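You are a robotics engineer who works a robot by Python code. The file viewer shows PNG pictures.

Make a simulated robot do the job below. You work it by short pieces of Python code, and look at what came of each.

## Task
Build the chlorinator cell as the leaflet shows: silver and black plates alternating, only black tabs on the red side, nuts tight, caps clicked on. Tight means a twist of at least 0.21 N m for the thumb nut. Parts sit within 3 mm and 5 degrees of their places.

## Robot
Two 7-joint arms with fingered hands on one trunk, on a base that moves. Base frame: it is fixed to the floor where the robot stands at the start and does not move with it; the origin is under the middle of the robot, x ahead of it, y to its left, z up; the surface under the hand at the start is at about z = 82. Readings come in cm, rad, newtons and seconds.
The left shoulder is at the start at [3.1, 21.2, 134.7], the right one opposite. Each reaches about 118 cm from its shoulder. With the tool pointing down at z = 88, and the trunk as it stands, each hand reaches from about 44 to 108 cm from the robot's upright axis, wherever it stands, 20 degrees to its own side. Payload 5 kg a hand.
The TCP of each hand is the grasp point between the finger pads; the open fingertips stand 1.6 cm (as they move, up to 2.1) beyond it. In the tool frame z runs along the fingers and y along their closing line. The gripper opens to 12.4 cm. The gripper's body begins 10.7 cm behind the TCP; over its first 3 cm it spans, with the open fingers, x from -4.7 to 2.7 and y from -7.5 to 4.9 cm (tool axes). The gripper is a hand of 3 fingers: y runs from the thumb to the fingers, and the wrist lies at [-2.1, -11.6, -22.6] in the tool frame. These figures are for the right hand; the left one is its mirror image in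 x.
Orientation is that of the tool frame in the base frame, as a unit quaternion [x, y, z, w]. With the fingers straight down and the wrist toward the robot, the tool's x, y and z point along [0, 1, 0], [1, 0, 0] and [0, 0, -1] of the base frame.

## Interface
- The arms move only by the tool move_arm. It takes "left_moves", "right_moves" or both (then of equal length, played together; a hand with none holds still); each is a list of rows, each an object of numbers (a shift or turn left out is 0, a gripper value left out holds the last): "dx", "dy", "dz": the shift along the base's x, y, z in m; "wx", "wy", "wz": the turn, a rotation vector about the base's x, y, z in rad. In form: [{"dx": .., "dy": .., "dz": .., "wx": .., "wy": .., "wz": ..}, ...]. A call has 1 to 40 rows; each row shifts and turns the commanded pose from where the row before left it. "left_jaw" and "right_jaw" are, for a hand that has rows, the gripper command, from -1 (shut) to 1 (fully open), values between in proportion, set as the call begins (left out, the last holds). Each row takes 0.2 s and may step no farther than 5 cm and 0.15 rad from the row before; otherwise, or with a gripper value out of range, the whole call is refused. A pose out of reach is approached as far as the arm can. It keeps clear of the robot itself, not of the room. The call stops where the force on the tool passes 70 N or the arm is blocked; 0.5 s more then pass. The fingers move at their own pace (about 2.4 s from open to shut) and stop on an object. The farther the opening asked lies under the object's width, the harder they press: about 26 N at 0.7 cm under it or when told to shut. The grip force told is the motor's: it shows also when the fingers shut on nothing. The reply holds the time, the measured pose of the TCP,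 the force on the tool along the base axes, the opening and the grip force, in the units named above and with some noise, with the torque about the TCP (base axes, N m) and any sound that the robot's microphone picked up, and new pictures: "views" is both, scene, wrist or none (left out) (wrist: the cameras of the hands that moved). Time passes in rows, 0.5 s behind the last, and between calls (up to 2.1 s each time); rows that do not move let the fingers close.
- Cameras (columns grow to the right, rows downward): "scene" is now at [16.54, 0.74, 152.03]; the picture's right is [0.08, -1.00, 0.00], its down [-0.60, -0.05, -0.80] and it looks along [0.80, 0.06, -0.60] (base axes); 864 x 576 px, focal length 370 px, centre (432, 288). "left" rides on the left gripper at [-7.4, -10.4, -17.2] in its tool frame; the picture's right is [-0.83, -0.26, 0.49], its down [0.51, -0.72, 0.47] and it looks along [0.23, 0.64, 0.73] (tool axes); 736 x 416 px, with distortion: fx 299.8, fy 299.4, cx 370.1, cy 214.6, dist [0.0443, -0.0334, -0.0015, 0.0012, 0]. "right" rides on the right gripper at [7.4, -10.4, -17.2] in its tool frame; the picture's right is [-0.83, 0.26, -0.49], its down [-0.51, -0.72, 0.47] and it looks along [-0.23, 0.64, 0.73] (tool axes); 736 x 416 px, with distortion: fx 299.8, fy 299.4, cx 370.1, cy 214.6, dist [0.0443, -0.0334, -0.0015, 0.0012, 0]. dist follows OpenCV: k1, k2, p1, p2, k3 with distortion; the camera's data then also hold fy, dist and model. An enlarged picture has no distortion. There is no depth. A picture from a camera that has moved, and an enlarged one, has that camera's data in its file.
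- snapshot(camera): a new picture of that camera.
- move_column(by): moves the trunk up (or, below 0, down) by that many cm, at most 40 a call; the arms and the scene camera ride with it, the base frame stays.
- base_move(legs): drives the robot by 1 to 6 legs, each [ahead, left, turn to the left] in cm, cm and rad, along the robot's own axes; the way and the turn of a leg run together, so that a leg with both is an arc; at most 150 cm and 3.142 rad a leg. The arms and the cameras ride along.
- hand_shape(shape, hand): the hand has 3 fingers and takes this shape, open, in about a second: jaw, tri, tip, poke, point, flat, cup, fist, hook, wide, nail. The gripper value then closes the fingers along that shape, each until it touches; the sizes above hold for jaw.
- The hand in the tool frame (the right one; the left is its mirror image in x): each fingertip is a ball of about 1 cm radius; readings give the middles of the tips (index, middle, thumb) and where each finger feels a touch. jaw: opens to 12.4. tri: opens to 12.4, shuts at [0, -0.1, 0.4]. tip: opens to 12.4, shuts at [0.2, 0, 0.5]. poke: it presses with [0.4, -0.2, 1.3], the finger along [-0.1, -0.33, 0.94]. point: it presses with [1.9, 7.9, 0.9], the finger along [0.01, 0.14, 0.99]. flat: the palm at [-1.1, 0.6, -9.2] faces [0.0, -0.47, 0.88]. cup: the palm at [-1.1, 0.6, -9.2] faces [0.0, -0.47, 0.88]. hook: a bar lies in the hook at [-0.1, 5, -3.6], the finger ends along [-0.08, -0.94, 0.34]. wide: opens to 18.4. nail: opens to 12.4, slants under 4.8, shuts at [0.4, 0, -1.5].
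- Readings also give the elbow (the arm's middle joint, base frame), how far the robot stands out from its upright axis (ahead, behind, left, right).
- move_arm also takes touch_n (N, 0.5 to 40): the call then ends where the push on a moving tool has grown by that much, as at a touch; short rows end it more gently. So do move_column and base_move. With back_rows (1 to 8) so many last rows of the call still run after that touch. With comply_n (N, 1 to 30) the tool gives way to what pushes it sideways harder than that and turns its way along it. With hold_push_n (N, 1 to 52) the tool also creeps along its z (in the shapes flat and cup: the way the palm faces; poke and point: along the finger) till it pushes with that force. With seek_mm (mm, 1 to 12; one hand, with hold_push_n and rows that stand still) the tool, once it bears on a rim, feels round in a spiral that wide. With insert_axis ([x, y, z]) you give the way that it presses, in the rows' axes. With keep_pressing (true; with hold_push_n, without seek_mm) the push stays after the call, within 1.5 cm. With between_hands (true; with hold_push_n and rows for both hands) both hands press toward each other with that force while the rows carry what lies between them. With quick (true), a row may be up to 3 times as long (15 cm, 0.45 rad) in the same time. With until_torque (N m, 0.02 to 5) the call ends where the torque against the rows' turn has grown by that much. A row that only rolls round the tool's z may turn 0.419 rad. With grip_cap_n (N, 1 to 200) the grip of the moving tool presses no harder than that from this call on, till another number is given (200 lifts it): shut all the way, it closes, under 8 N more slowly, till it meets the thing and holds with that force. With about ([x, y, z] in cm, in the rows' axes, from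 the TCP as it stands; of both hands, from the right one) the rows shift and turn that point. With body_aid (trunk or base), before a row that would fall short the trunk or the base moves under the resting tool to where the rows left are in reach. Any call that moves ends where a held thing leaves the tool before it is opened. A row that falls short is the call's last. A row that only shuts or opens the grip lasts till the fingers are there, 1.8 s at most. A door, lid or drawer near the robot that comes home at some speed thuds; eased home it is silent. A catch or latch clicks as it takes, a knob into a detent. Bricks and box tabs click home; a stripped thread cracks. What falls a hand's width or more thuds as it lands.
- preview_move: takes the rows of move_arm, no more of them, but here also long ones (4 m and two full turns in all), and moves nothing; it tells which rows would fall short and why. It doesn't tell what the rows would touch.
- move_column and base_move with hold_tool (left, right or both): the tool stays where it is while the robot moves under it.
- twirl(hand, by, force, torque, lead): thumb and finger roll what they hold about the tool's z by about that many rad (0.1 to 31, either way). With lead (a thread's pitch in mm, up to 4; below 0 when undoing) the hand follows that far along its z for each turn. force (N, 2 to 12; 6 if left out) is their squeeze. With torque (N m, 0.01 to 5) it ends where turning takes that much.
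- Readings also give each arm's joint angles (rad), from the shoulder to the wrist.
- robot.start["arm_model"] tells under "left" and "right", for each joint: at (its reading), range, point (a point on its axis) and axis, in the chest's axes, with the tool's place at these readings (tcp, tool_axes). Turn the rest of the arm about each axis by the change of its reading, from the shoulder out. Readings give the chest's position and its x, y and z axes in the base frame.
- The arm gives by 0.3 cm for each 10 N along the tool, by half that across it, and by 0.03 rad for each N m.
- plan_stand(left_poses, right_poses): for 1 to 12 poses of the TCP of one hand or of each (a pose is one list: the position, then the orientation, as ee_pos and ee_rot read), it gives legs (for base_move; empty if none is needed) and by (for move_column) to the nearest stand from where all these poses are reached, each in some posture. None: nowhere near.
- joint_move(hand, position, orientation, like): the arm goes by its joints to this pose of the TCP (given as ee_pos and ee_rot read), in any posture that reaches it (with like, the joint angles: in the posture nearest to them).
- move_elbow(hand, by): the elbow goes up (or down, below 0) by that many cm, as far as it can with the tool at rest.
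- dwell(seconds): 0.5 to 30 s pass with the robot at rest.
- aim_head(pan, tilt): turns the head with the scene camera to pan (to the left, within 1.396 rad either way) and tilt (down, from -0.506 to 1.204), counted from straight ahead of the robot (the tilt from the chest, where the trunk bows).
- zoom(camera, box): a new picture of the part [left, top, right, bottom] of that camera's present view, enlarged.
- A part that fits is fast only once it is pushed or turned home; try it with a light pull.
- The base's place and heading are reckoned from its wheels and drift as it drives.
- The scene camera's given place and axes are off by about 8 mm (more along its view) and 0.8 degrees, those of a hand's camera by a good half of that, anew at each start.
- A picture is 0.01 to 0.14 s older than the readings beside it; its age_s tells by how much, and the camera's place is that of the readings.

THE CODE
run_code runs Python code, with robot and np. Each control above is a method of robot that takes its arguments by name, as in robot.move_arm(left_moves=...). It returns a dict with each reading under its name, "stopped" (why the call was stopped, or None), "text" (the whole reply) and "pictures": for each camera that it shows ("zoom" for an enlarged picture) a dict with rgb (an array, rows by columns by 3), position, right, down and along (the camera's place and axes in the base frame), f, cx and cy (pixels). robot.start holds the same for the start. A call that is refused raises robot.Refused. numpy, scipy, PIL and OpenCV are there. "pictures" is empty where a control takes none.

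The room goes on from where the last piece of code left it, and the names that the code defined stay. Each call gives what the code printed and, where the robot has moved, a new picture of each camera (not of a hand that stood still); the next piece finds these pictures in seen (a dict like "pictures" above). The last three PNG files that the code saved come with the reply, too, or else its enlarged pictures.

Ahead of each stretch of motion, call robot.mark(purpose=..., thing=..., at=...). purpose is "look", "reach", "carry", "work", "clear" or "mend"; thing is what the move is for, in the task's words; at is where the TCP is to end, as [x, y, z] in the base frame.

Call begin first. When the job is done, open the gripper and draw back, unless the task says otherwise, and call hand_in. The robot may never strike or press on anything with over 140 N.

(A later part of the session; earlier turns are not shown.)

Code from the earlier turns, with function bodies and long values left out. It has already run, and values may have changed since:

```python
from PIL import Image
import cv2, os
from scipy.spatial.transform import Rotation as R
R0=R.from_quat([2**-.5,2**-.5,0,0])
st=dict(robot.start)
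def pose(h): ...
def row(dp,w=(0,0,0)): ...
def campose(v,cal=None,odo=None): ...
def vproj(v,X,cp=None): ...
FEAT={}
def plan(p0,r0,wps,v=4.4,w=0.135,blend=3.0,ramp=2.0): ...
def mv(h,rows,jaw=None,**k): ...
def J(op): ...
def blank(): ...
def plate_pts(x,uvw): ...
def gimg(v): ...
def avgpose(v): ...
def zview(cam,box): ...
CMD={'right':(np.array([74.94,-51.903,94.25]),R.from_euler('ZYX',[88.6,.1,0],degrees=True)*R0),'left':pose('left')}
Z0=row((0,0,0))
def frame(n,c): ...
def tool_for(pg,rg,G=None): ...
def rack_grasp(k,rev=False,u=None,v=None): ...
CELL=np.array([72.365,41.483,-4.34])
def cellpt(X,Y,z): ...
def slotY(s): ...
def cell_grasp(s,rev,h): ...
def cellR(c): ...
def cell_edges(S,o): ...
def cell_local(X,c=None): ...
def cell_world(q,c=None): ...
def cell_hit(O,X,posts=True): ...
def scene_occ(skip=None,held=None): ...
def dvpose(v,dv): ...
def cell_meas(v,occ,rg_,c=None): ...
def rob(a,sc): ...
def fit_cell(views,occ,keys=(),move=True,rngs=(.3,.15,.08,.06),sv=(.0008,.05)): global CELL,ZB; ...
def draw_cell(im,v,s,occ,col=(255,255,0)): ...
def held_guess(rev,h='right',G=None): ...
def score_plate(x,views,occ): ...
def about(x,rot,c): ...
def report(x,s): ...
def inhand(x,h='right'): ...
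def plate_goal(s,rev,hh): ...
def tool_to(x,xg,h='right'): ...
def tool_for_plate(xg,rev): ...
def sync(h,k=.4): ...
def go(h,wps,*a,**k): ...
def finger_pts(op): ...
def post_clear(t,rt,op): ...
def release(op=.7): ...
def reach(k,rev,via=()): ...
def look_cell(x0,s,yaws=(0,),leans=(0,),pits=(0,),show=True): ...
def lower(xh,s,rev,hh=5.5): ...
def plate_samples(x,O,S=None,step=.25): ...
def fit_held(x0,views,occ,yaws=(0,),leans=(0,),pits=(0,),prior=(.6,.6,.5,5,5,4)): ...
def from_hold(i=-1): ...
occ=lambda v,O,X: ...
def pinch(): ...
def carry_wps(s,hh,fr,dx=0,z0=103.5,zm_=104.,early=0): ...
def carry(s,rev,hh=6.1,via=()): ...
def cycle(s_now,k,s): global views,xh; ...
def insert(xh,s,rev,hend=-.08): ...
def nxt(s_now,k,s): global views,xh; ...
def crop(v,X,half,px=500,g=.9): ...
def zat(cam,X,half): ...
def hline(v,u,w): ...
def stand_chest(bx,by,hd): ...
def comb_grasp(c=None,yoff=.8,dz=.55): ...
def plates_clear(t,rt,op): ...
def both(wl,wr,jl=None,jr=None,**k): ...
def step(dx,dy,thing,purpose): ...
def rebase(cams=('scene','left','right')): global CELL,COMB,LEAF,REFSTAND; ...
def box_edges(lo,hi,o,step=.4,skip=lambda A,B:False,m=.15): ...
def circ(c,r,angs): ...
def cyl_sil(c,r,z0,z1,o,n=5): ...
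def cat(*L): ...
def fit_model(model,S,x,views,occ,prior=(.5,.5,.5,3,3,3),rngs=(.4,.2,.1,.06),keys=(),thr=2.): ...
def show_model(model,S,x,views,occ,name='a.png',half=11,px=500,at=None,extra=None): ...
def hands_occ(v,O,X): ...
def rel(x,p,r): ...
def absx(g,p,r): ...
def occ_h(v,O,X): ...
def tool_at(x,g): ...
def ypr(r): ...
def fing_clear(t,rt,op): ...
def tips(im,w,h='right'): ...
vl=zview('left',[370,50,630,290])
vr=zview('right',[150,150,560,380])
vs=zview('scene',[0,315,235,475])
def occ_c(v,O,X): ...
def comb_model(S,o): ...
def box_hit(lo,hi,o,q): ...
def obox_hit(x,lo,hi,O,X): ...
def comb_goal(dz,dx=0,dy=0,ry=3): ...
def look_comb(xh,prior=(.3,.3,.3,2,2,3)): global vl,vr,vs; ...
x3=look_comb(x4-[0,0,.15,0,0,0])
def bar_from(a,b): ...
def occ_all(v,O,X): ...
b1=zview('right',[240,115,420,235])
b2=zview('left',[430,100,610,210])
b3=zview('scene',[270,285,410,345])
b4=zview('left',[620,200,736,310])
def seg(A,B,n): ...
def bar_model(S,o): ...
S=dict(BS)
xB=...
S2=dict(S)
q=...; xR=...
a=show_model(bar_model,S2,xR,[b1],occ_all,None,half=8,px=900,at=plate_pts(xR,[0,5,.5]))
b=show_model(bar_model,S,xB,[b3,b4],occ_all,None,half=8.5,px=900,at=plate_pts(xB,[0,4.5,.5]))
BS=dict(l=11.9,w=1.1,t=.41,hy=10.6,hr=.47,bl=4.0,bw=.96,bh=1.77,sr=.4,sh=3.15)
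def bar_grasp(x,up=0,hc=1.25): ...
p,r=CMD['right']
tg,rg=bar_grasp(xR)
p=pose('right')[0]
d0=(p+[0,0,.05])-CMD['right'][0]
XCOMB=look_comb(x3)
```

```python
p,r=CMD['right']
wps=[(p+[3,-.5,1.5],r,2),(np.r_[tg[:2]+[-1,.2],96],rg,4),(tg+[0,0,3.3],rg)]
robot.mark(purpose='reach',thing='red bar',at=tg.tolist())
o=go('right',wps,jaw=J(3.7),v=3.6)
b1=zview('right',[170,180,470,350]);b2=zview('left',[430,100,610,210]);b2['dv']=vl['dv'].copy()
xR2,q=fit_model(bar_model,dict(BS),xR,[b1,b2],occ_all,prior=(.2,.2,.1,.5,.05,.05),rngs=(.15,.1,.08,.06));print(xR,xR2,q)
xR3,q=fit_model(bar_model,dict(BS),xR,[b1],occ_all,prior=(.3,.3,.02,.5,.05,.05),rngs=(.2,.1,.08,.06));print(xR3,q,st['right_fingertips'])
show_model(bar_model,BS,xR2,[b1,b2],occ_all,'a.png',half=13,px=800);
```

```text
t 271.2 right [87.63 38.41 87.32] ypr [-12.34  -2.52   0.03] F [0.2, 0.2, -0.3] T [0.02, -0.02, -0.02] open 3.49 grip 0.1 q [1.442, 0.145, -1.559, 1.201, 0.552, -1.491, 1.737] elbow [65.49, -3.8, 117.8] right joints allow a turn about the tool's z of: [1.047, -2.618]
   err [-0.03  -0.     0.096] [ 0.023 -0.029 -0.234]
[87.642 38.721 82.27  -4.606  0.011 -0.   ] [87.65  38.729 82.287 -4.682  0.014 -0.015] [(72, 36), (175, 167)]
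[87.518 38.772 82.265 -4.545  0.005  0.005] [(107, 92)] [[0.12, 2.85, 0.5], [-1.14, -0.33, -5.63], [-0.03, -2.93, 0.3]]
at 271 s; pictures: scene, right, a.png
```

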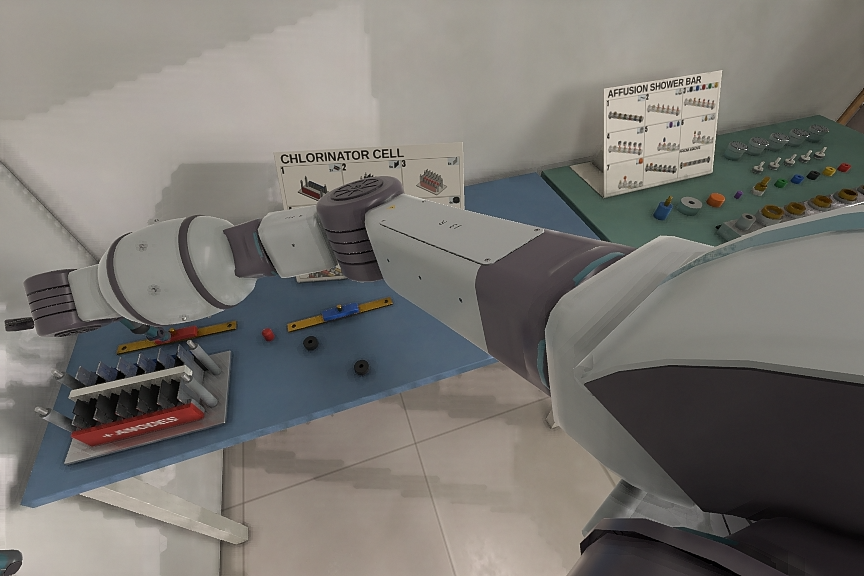

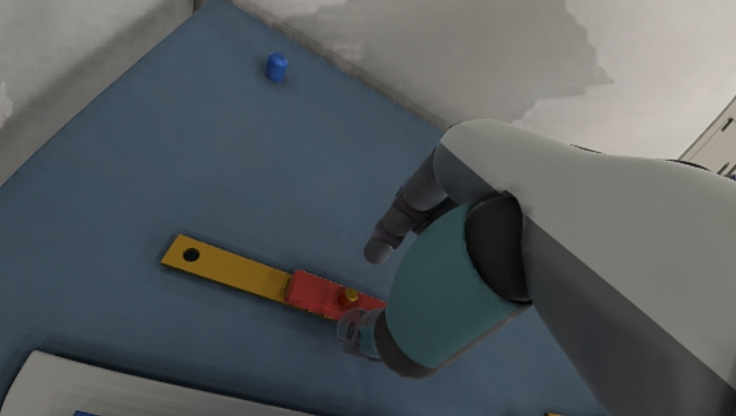

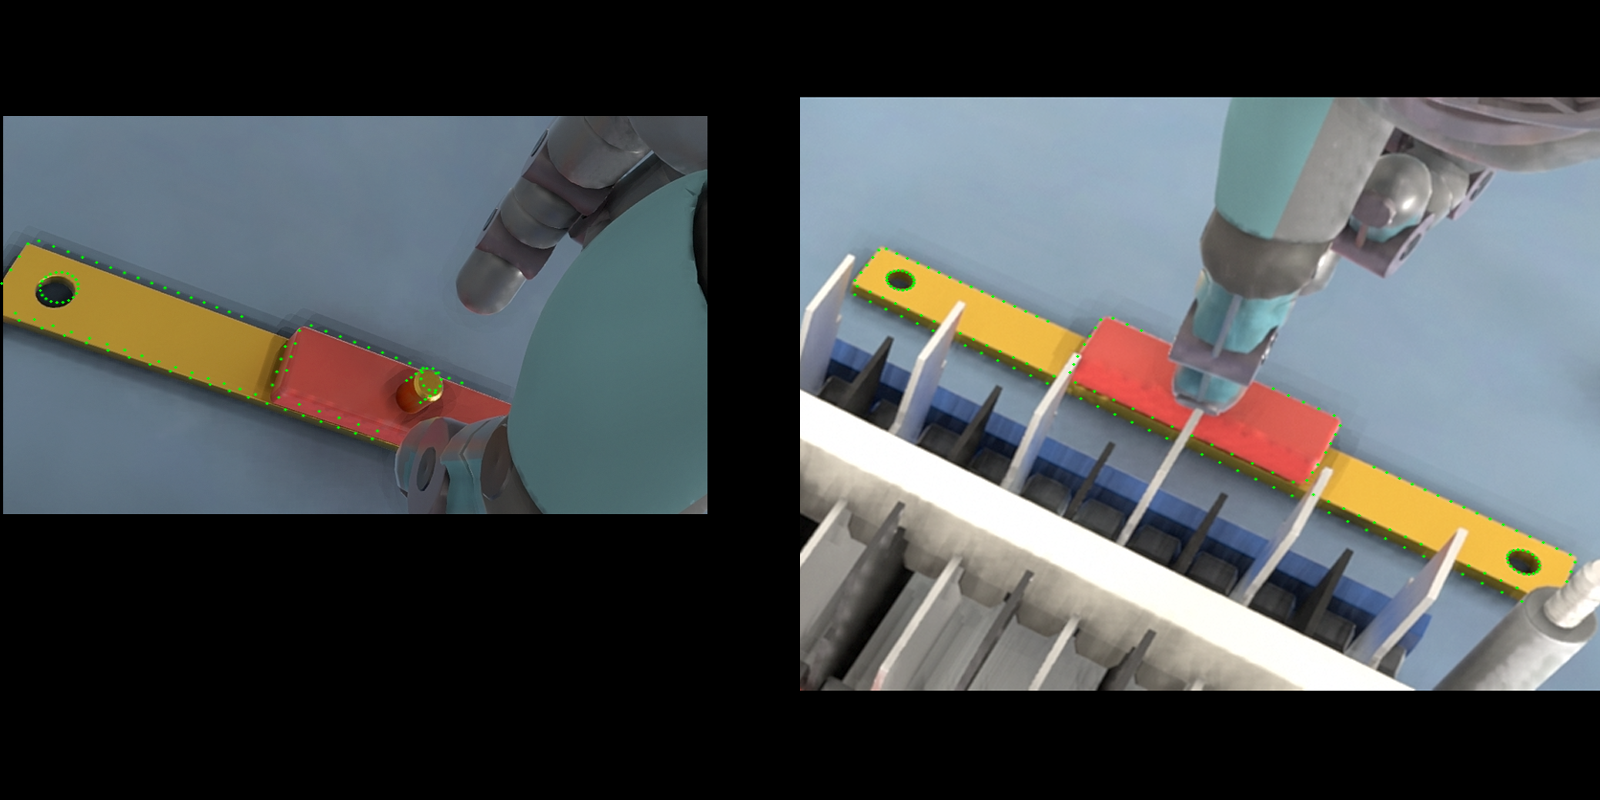

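```python
def bar_grasp(x,up=0,hc=1.25):
    rt=R.from_euler('ZYX',[x[3]-5.5,-2.5,0],degrees=True)*R0
    return plate_pts(x,[0,0,hc+up])-rt.apply([.2,-.08,.4]),rt
xR=(xR2+xR3)/2;tg,rg=bar_grasp(xR)
o=go('right',[(tg,rg)],v=1.6,ramp=1)
if not o['stopped'] and abs(o['right_contact_force'][2])<4:
    o=mv('right',[Z0]*3,-1)
print(st['right_fingertips'],st.get('right_touch'))
b1=zview('right',[170,180,470,350]);b2=zview('left',[430,100,610,210]);b2['dv']=vl['dv'].copy()
xR2,q=fit_model(bar_model,dict(BS),xR,[b1,b2],occ_all,prior=(.2,.2,.1,2,.5,2),rngs=(.3,.15,.1,.08,.06));print(xR,xR2,q)
show_model(bar_model,BS,xR2,[b1,b2],occ_all,'a.png',half=13,px=800);
```

```text
t 272.5 right [87.68 38.59 83.93] ypr [-10.38  -2.63  -0.25] F [0.0, -0.8, -0.1] T [-0.01, -0.01, 0.02] open 3.49 grip 0.0 q [1.405, 0.131, -1.567, 1.154, 0.522, -1.429, 1.716] elbow [64.92, -3.34, 115.87] right joints allow a turn about the tool's z of: [1.047, -2.443]
   err [0.07  0.048 0.001] [-0.268 -0.08  -0.281]
t 274.6 right [87.72 38.57 83.88] ypr [-10.23  -2.61  -0.09] F [0.6, -0.4, 0.3] T [0.01, -0.02, 0.1] open 1.26 grip 26.1 q [1.405, 0.133, -1.567, 1.155, 0.52, -1.428, 1.716] elbow [64.92, -3.34, 115.87] right joints allow a turn about the tool's z of: [1.047, -2.443]
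[[0.31, 1.53, 0.53], [-1.12, -0.36, -6.92], [-0.28, -2.02, 0.27]] [[0.13, 0.85, 0.45], None, [-0.08, -1.38, 0.36]]
[87.584 38.75  82.276 -4.614  0.01  -0.005] [87.539 38.642 82.349 -3.485 -0.073 -0.352] [(25, 20), (71, 31)]
at 275 s; pictures: scene, right, a.png
```

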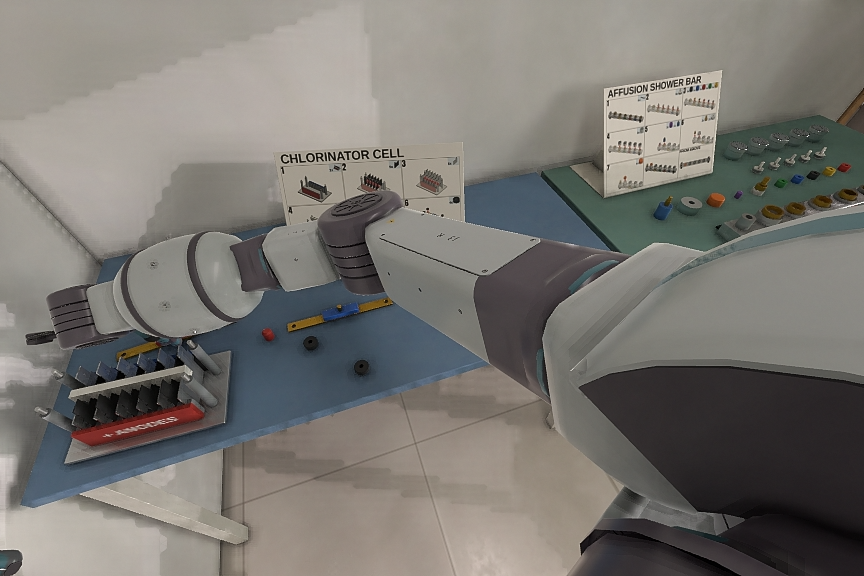

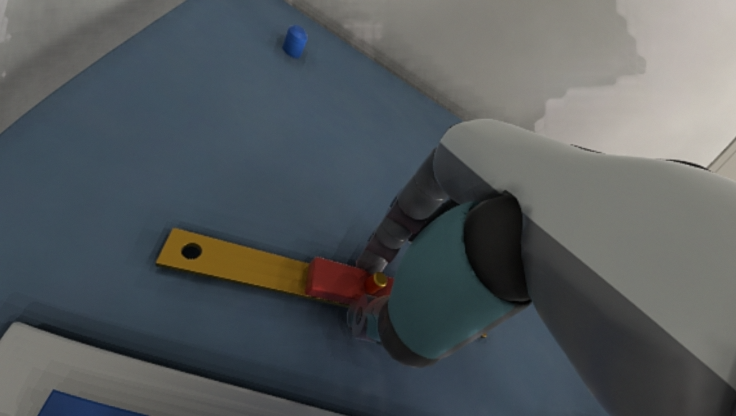

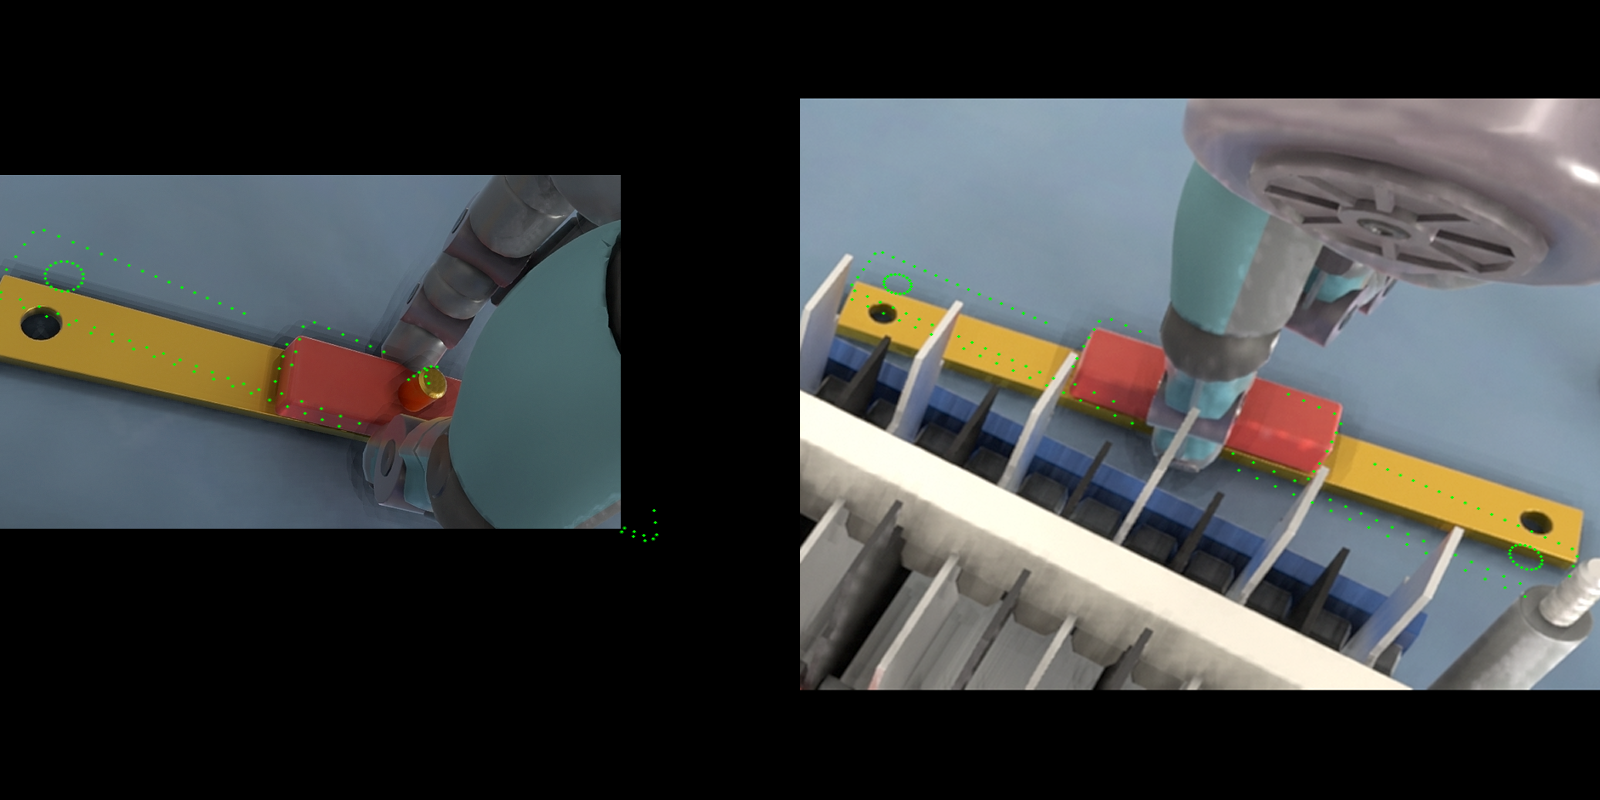

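```python
def fit_bar(x,views,occ,prior=(.3,.3,.3,2,2,3),starts=((0,0),),rngs=(.3,.15,.1,.06)):
    res=[]
    for dy,drx in starts:
        x0=np.array(x,float);x0[3]+=dy;x0[4]+=drx;y,q=fit_model(bar_model,dict(BS),x0,views,occ,prior=prior,rngs=rngs);res.append((sum(b for a,b in q),y,q))
    b=max(res,key=lambda a:a[0]);return b[1],b[2]
xR2,q=fit_bar(xR,[b1,b2],occ_all,prior=(.2,.2,.1,2,.5,2),starts=[(6,0),(8,0),(10,0)]);print(xR2,q)
p,r=pose('right');gbar=rel(xR2,p,r)
def bar_goal(sx,dz,dx=0,dy=0): return np.r_[cell_world([sx*3.4+dx,dy,9.5+dz]),CELL[2],0,0]
th,rh=tool_at(bar_goal(-1,3.0),gbar);print(th,ypr(rh))
p,r=CMD['right']
wps=[(p+[0,0,3],r,1),(np.r_[p[:2],98.6],rh,3),(np.r_[th[:2]+[1,0],98.6],rh,2),(th,rh)]
_=go('right',wps+[tool_at(bar_goal(-1,0),gbar)],dry=True);blank()
```

```text
[87.579 38.608 82.297  4.818 -0.155 -0.507] [(80, 60), (164, 148)]
[69.336 41.553 97.463] [-19.53  -2.08  -0.07]
11 every row is in reach
right fingertips at the last pose, as now bent (base frame): [[70.9, 41.4, 94.0], [68.3, 40.7, 101.4], [67.4, 42.0, 94.1]]
at 275 s; pictures: scene, a.png
```

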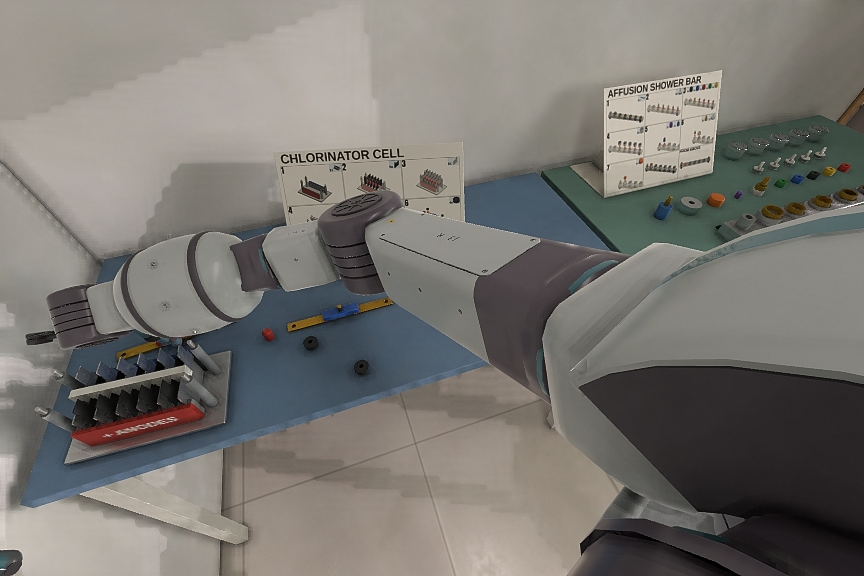

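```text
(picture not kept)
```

```python
for k in('bR1','bR2'): FEAT.pop(k,None)
p,r=CMD['right']
wps=[(p+[0,0,3],r,1),(np.r_[p[:2]+[-1.5,.3],98.6],rh)]
robot.mark(purpose='carry',thing='red bar',at=tool_at(bar_goal(-1,0),gbar)[0].tolist())
o=go('right',wps,v=3.2)
p,r=pose('right');xh=absx(gbar,p,r)
b1=zview('right',[130,190,520,380]);b2=zat('left',xh[:3],15);b3=zat('scene',xh[:3],14)
x1,q=fit_bar(xh,[b1,b2,b3],occ_h,starts=[(0,0),(-3,0),(3,0),(0,3),(0,-3)]);print(xh,x1,q,st['right_fingertips'],campose(b2)[0])
show_model(bar_model,BS,x1,[b1,b2,b3],occ_h,'a.png',half=13,px=600);
```

```text
t 276.5 right [85.96 39.13 98.59] ypr [-19.22  -2.07  -0.06] F [0.0, -0.4, -2.1] T [-0.01, -0.03, 0.01] open 1.33 grip 26.0 q [1.545, 0.14, -1.48, 1.295, 0.637, -1.719, 1.789] elbow [67.1, -2.54, 122.52] right joints allow a turn about the tool's z of: [1.222, -2.967]
   err [-0.175  0.271 -0.01 ] [0.017 0.012 0.315]
[85.813 39.195 97.008 -4.172  0.016  0.013] [85.896 39.412 96.913 -7.91   0.243  2.362] [(15, 12), (26, 10), (34, 21)] [[0.31, 1.53, 0.53], [-1.19, -0.29, -7.13], [0.2, -2.07, 0.3]] [ 44.192  42.052 123.735]
at 276 s; pictures: scene, right, a.png
```

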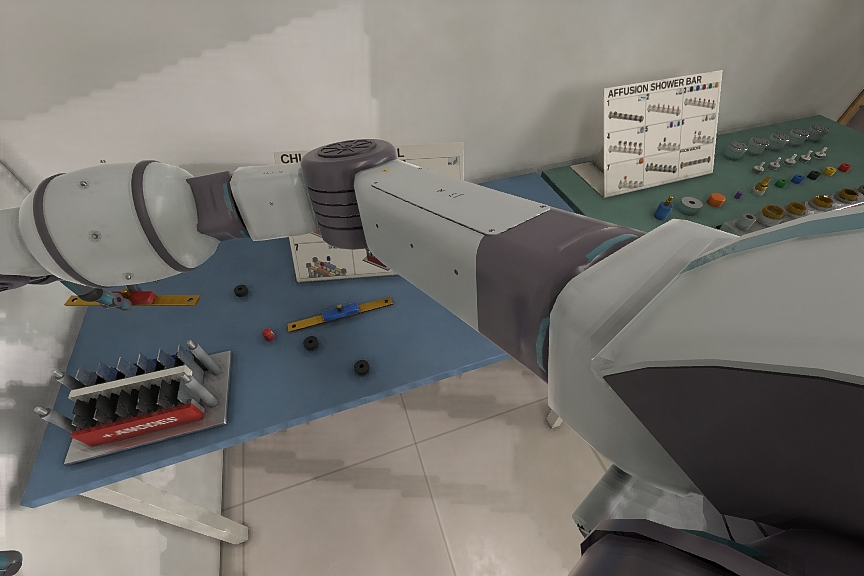

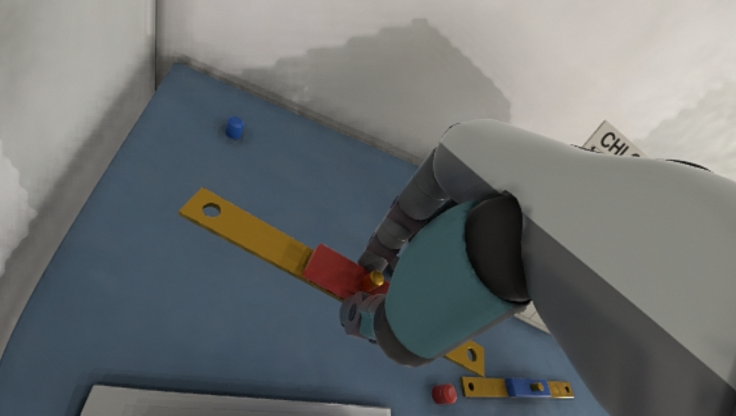

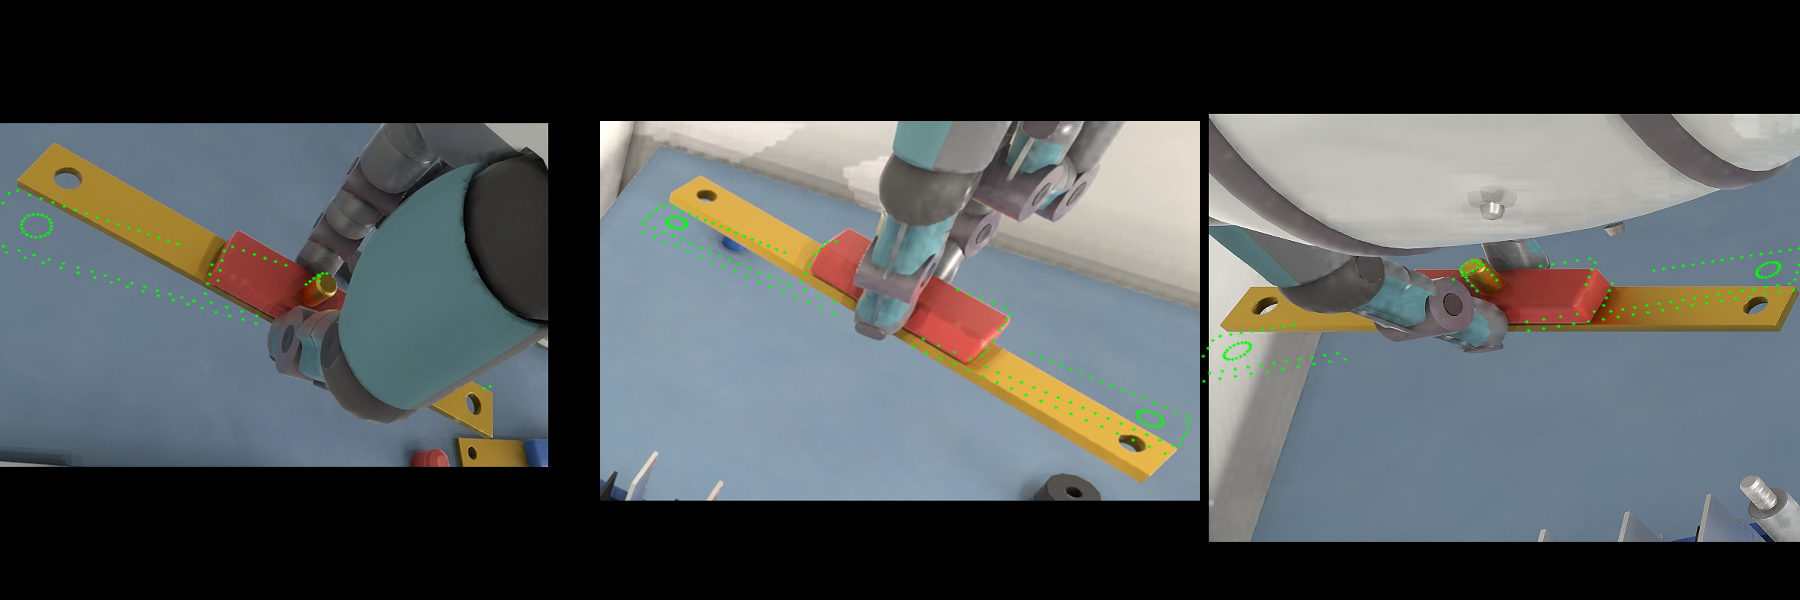

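```python
x1,q=fit_bar(xh,[b1,b2,b3],occ_h,starts=[(d,e) for d in(-12,-14,-16,-18) for e in(-1.5,1.5)]);print(xh,x1,q)
show_model(bar_model,BS,x1,[b1,b2,b3],occ_h,'a.png',half=13,px=600)
s_=robot.snapshot(camera='right');print({k:s_[k] for k in s_ if k in('t','right_fingertips','right_touch','right_opening')})
```

```text
[85.813 39.195 97.008 -4.172  0.016  0.013] [ 85.738  39.265  97.284 -19.544   0.964   0.055] [(101, 64), (154, 127), (130, 98)]
{}
at 276 s; pictures: a.png
```

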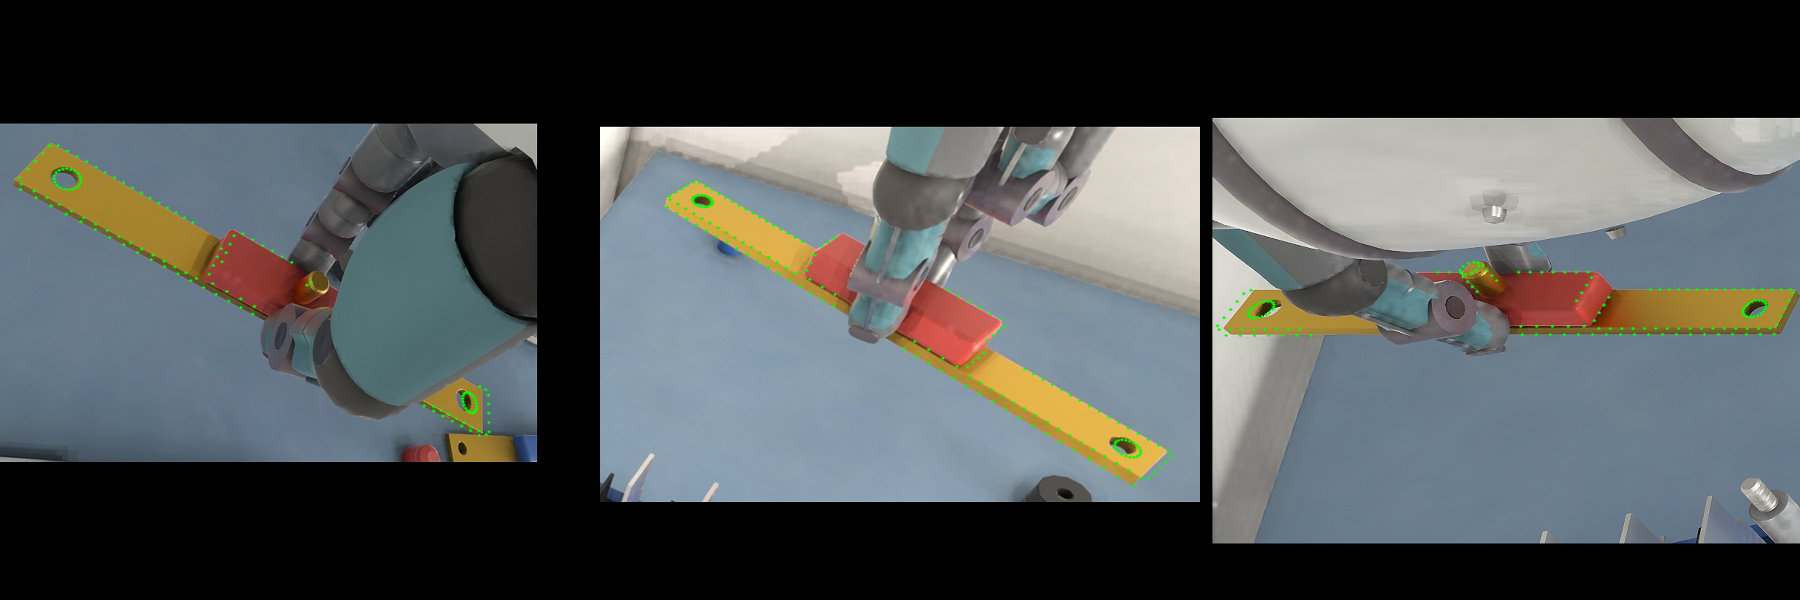

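```python
b1=zview('right',[130,170,520,390])
x1,q=fit_bar(x1,[b1,b2,b3],occ_h,prior=(.5,.5,.5,2,2,3));print(x1,q)
p,r=pose('right');gbar=rel(x1,p,r)
th,rh=tool_at(bar_goal(-1,2.6),gbar);print(th,ypr(rh))
wps=[(np.r_[th[:2]+[1.0,0],98.5],rh,1.5),(th,rh)]
o=go('right',wps,v=2.4,w=.06,ramp=3,hold=2)
def bar_hit(x,O,X): return obox_hit(x,(-1.2,-12,-.1),(1.2,12,.5),O,X)|obox_hit(x,(-1.1,-4.1,0),(1.1,4.1,1.9),O,X)
FIXED=[]
def occ_all(v,O,X):
    out=scene_occ()(v,O,X)|obox_hit(XCOMB,(-.8,-9.2,-.1),(.8,9.2,2.85),O,X)
    for x in FIXED: out|=bar_hit(x,O,X)
    return out
def look_bar(xh,starts=((0,0),),sx=-1,show=True):
    global vl,vr,vs
    vl=zview('left',[350,40,640,290]);vr=zview('right',[100,130,600,416]);vs=zview('scene',[0,315,235,475])
    oc=lambda v,O,X: occ_all(v,O,X)|bar_hit(xh,O,X)
    print([fit_cell([v],oc,move=False) for v in(vl,vr,vs)])
    x1,q=fit_bar(xh,[vl,vr,vs],occ_all,starts=starts);print(xh,x1,q,x1[3]-CELL[2]);print(cell_local(plate_pts(x1,[[0,10.6,0],[0,-10.6,0]]))-[[sx*3.4,10.6,9.5],[sx*3.4,-10.6,9.5]])
    if show: show_model(bar_model,BS,x1,[vl,vr,vs],occ_all,'a.png',half=14,px=640)
    return x1
p,r=pose('right');print(st['right_fingertips'])
x2=look_bar(absx(gbar,p,r),starts=[(0,0),(-2,0),(2,0),(-4,0),(4,0)])
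```

```text
[ 85.741  39.269  97.283 -19.551   0.958   0.046] [(106, 64), (154, 131), (128, 97)]
[69.438 41.562 96.789] [-4.12 -2.11 -1.02]
t 279.2 right [69.48 41.68 96.68] ypr [-4.12 -1.97 -0.74] F [-0.4, -0.2, -3.7] T [0.0, 0.0, -0.01] open 1.32 grip 25.7 q [1.489, 0.134, -1.546, 1.642, 0.606, -1.805, 1.843] elbow [65.97, -2.68, 120.03] right joints allow a turn about the tool's z of: [1.222, -4.538]
   err [ 0.042  0.118 -0.109] [0.288 0.113 0.006]
[[0.31, 1.53, 0.53], [-1.19, -0.29, -7.13], [0.12, -2.05, 0.27]]
[[(306, 0.015)], [(250, 0.01)], [(254, 0.008)]]
[69.229 41.742 95.373 -4.48   0.279  0.135] [69.346 41.81  95.215 -3.117 -0.399  0.218] [(168, 132), (134, 111), (154, 122)] 1.3689549219815524
[[-0.112  0.2    2.26 ]
 [ 0.395  0.207  2.408]]
at 279 s; pictures: scene, right, a.png
```

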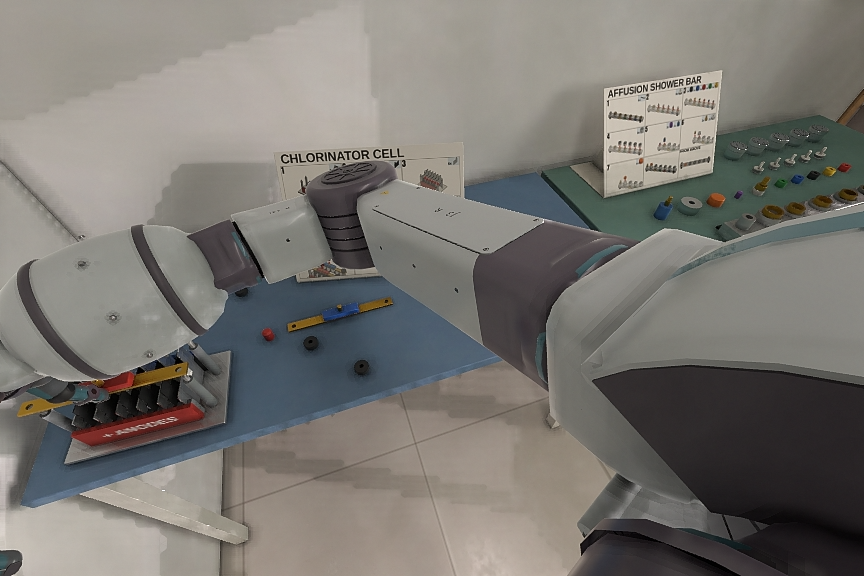

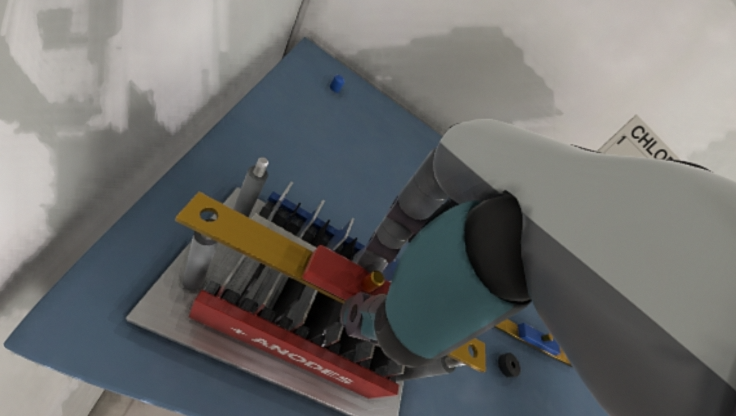

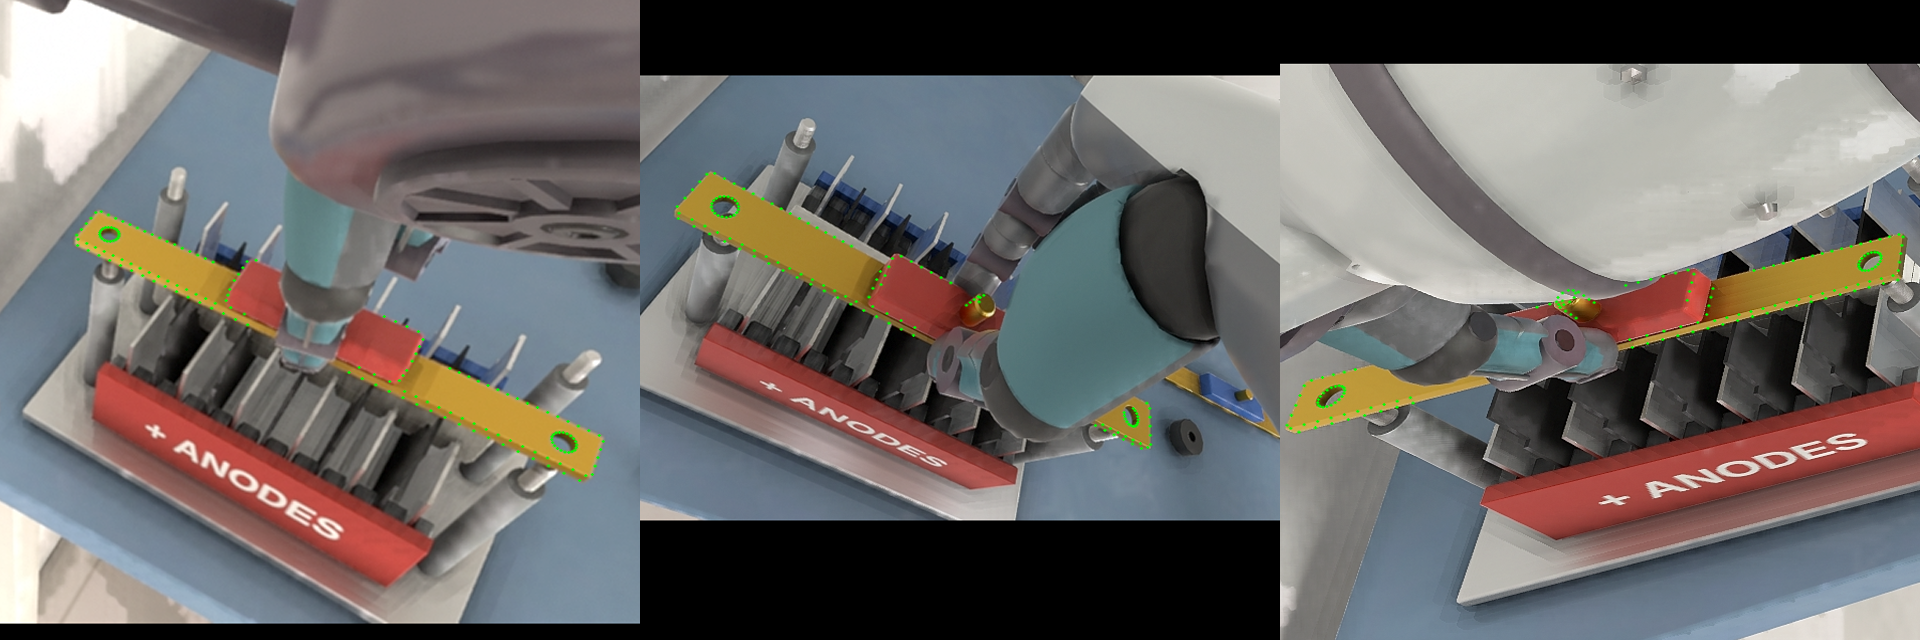

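```python
def ends_bar(x,sx=-1,show=True):
    out=[];ims=[];VV=[]
    for sy in(1,-1):
        c=cell_world([sx*3.4,sy*10.6,10.6]);row_=[]
        for cam,u in(('left',vl),('right',vr),('scene',vs)):
            uv=vproj(u,c,campose(u))
            try: v=zat(cam,c,3.5)
            except Exception as e: continue
            v['dv']=u['dv'].copy();row_.append(v)
        VV+=row_;ims.append((row_,c))
    y,q=fit_bar(x,VV+[vl,vr,vs],occ_all,rngs=(.15,.08,.05));print(y,q,y[3]-CELL[2]);print(cell_local(plate_pts(y,[[0,10.6,0],[0,-10.6,0]]))-[[sx*3.4,10.6,9.5],[sx*3.4,-10.6,9.5]])
    def studs(im,w):
        for sy in(1,-1):
            for rr,z in((.8,9.5),(.4,9.5),(.3,11.1)):
                for u in vproj(w,cell_world(np.array(circ([sx*3.4,sy*10.6,z],rr,np.linspace(0,6.28,24))[0]))): cv2.circle(im,tuple(np.round(u*16).astype(int)),18,(255,0,255),-1,cv2.LINE_AA,4)
    if show: Image.fromarray(np.vstack([show_model(bar_model,BS,y,r_,occ_all,None,half=2.6,px=520,at=c,extra=studs) for r_,c in ims])).save('a.png')
    return y
BS.update(bl=3.93)
x3=ends_bar(x2)
```

```text
[69.347 41.817 95.214 -3.114 -0.421  0.315] [(62, 47), (52, 50), (49, 48), (54, 48), (34, 34), (53, 49), (168, 125), (134, 114), (160, 123)] 1.3719860415268497
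[[-0.112  0.207  2.254]
 [ 0.395  0.214  2.41 ]]
at 279 s; pictures: a.png
```

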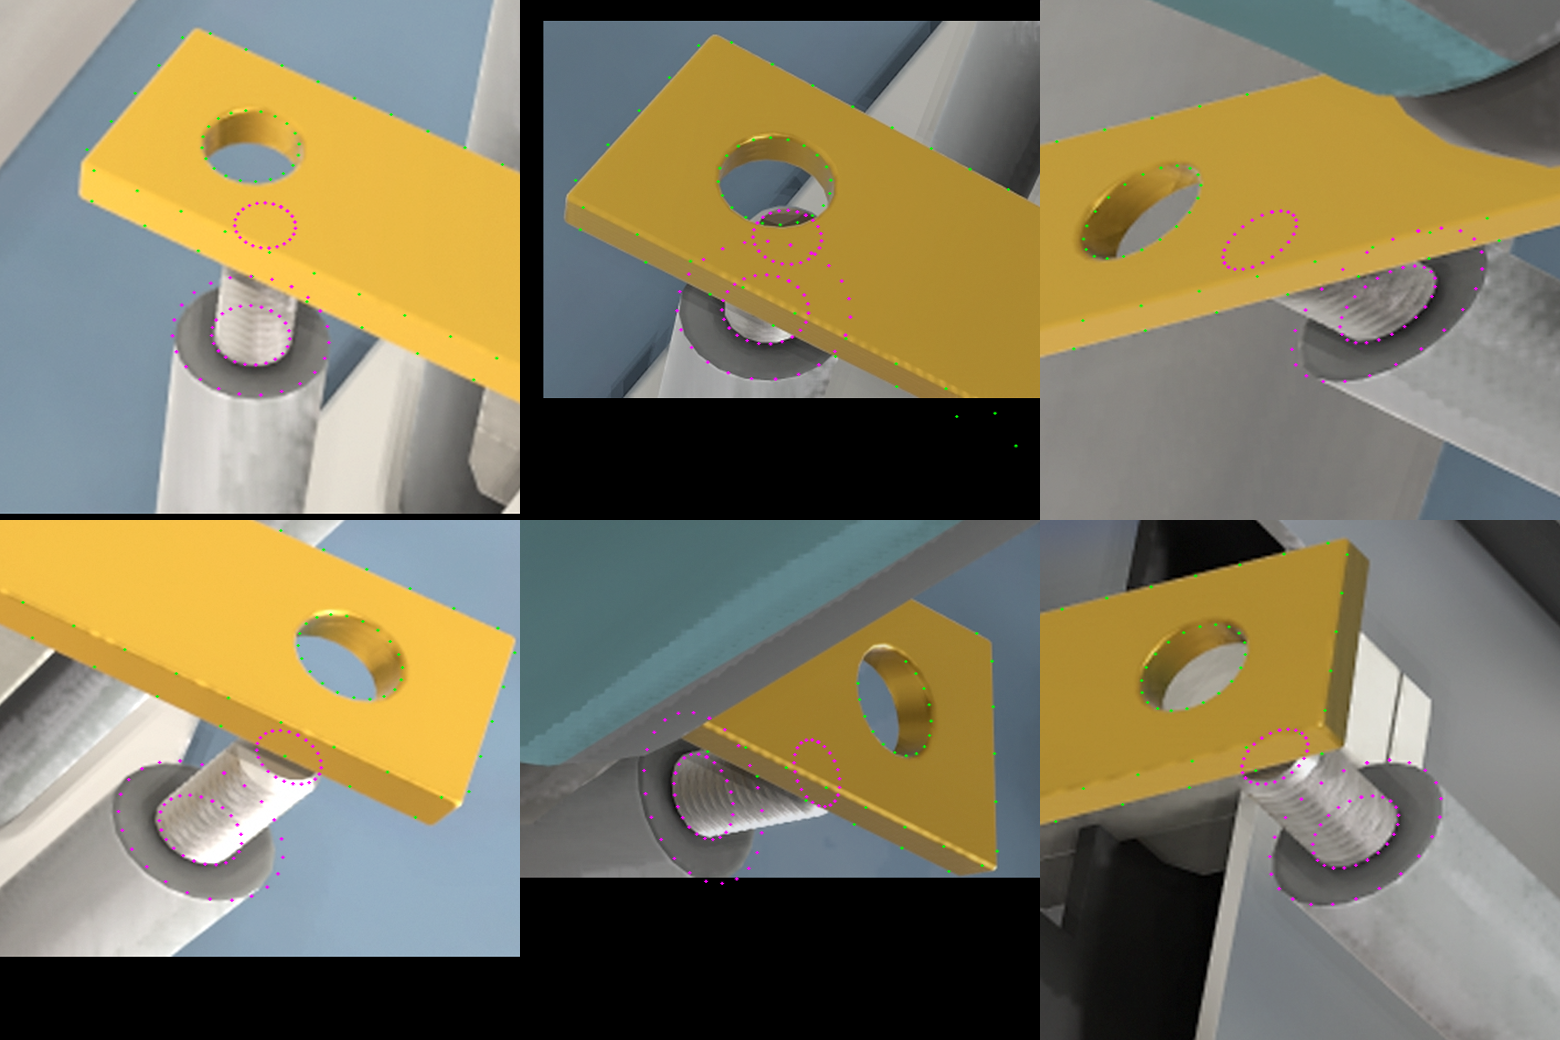

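```python
p,r=pose('right');gbar=rel(x3,p,r)
th,rh=tool_at(bar_goal(-1,1.85),gbar)
o=go('right',[(th,rh)],v=.25,w=.01,ramp=1,hold=1)
p,r=pose('right');print(st['right_fingertips'])
x2=look_bar(absx(gbar,p,r),starts=[(0,0),(-1.5,0),(1.5,0)],show=False);x3=ends_bar(x2)
```

```text
t 280.3 right [69.27 41.35 96.03] ypr [-5.67 -1.87 -0.15] F [-0.2, -0.3, -2.3] T [-0.01, -0.03, -0.01] open 1.32 grip 26.0 q [1.475, 0.134, -1.546, 1.644, 0.593, -1.815, 1.871] elbow [65.89, -2.77, 119.27] right joints allow a turn about the tool's z of: [1.222, -4.538]
   err [-0.04  -0.118 -0.167] [ 0.201  0.389 -0.16 ]
[[0.31, 1.53, 0.53], [-1.19, -0.29, -7.13], [0.12, -2.05, 0.27]]
[[(307, 0.017)], [(243, 0.012)], [(227, 0.007)]]
[69.14  41.506 94.565 -4.647  0.169  0.404] [69.173 41.592 94.585 -4.473  0.062  0.412] [(164, 112), (130, 101), (147, 118)] 0.013030946726860115
[[-0.016 -0.028  1.715]
 [-0.012 -0.028  1.692]]
[69.172 41.583 94.585 -4.412  0.12   0.522] [(63, 55), (49, 45), (47, 47), (57, 49), (23, 23), (56, 52), (164, 108), (130, 102), (148, 120)] 0.074670086056976
[[-0.029 -0.037  1.726]
 [-0.001 -0.037  1.681]]
at 280 s; pictures: scene, right, a.png
```

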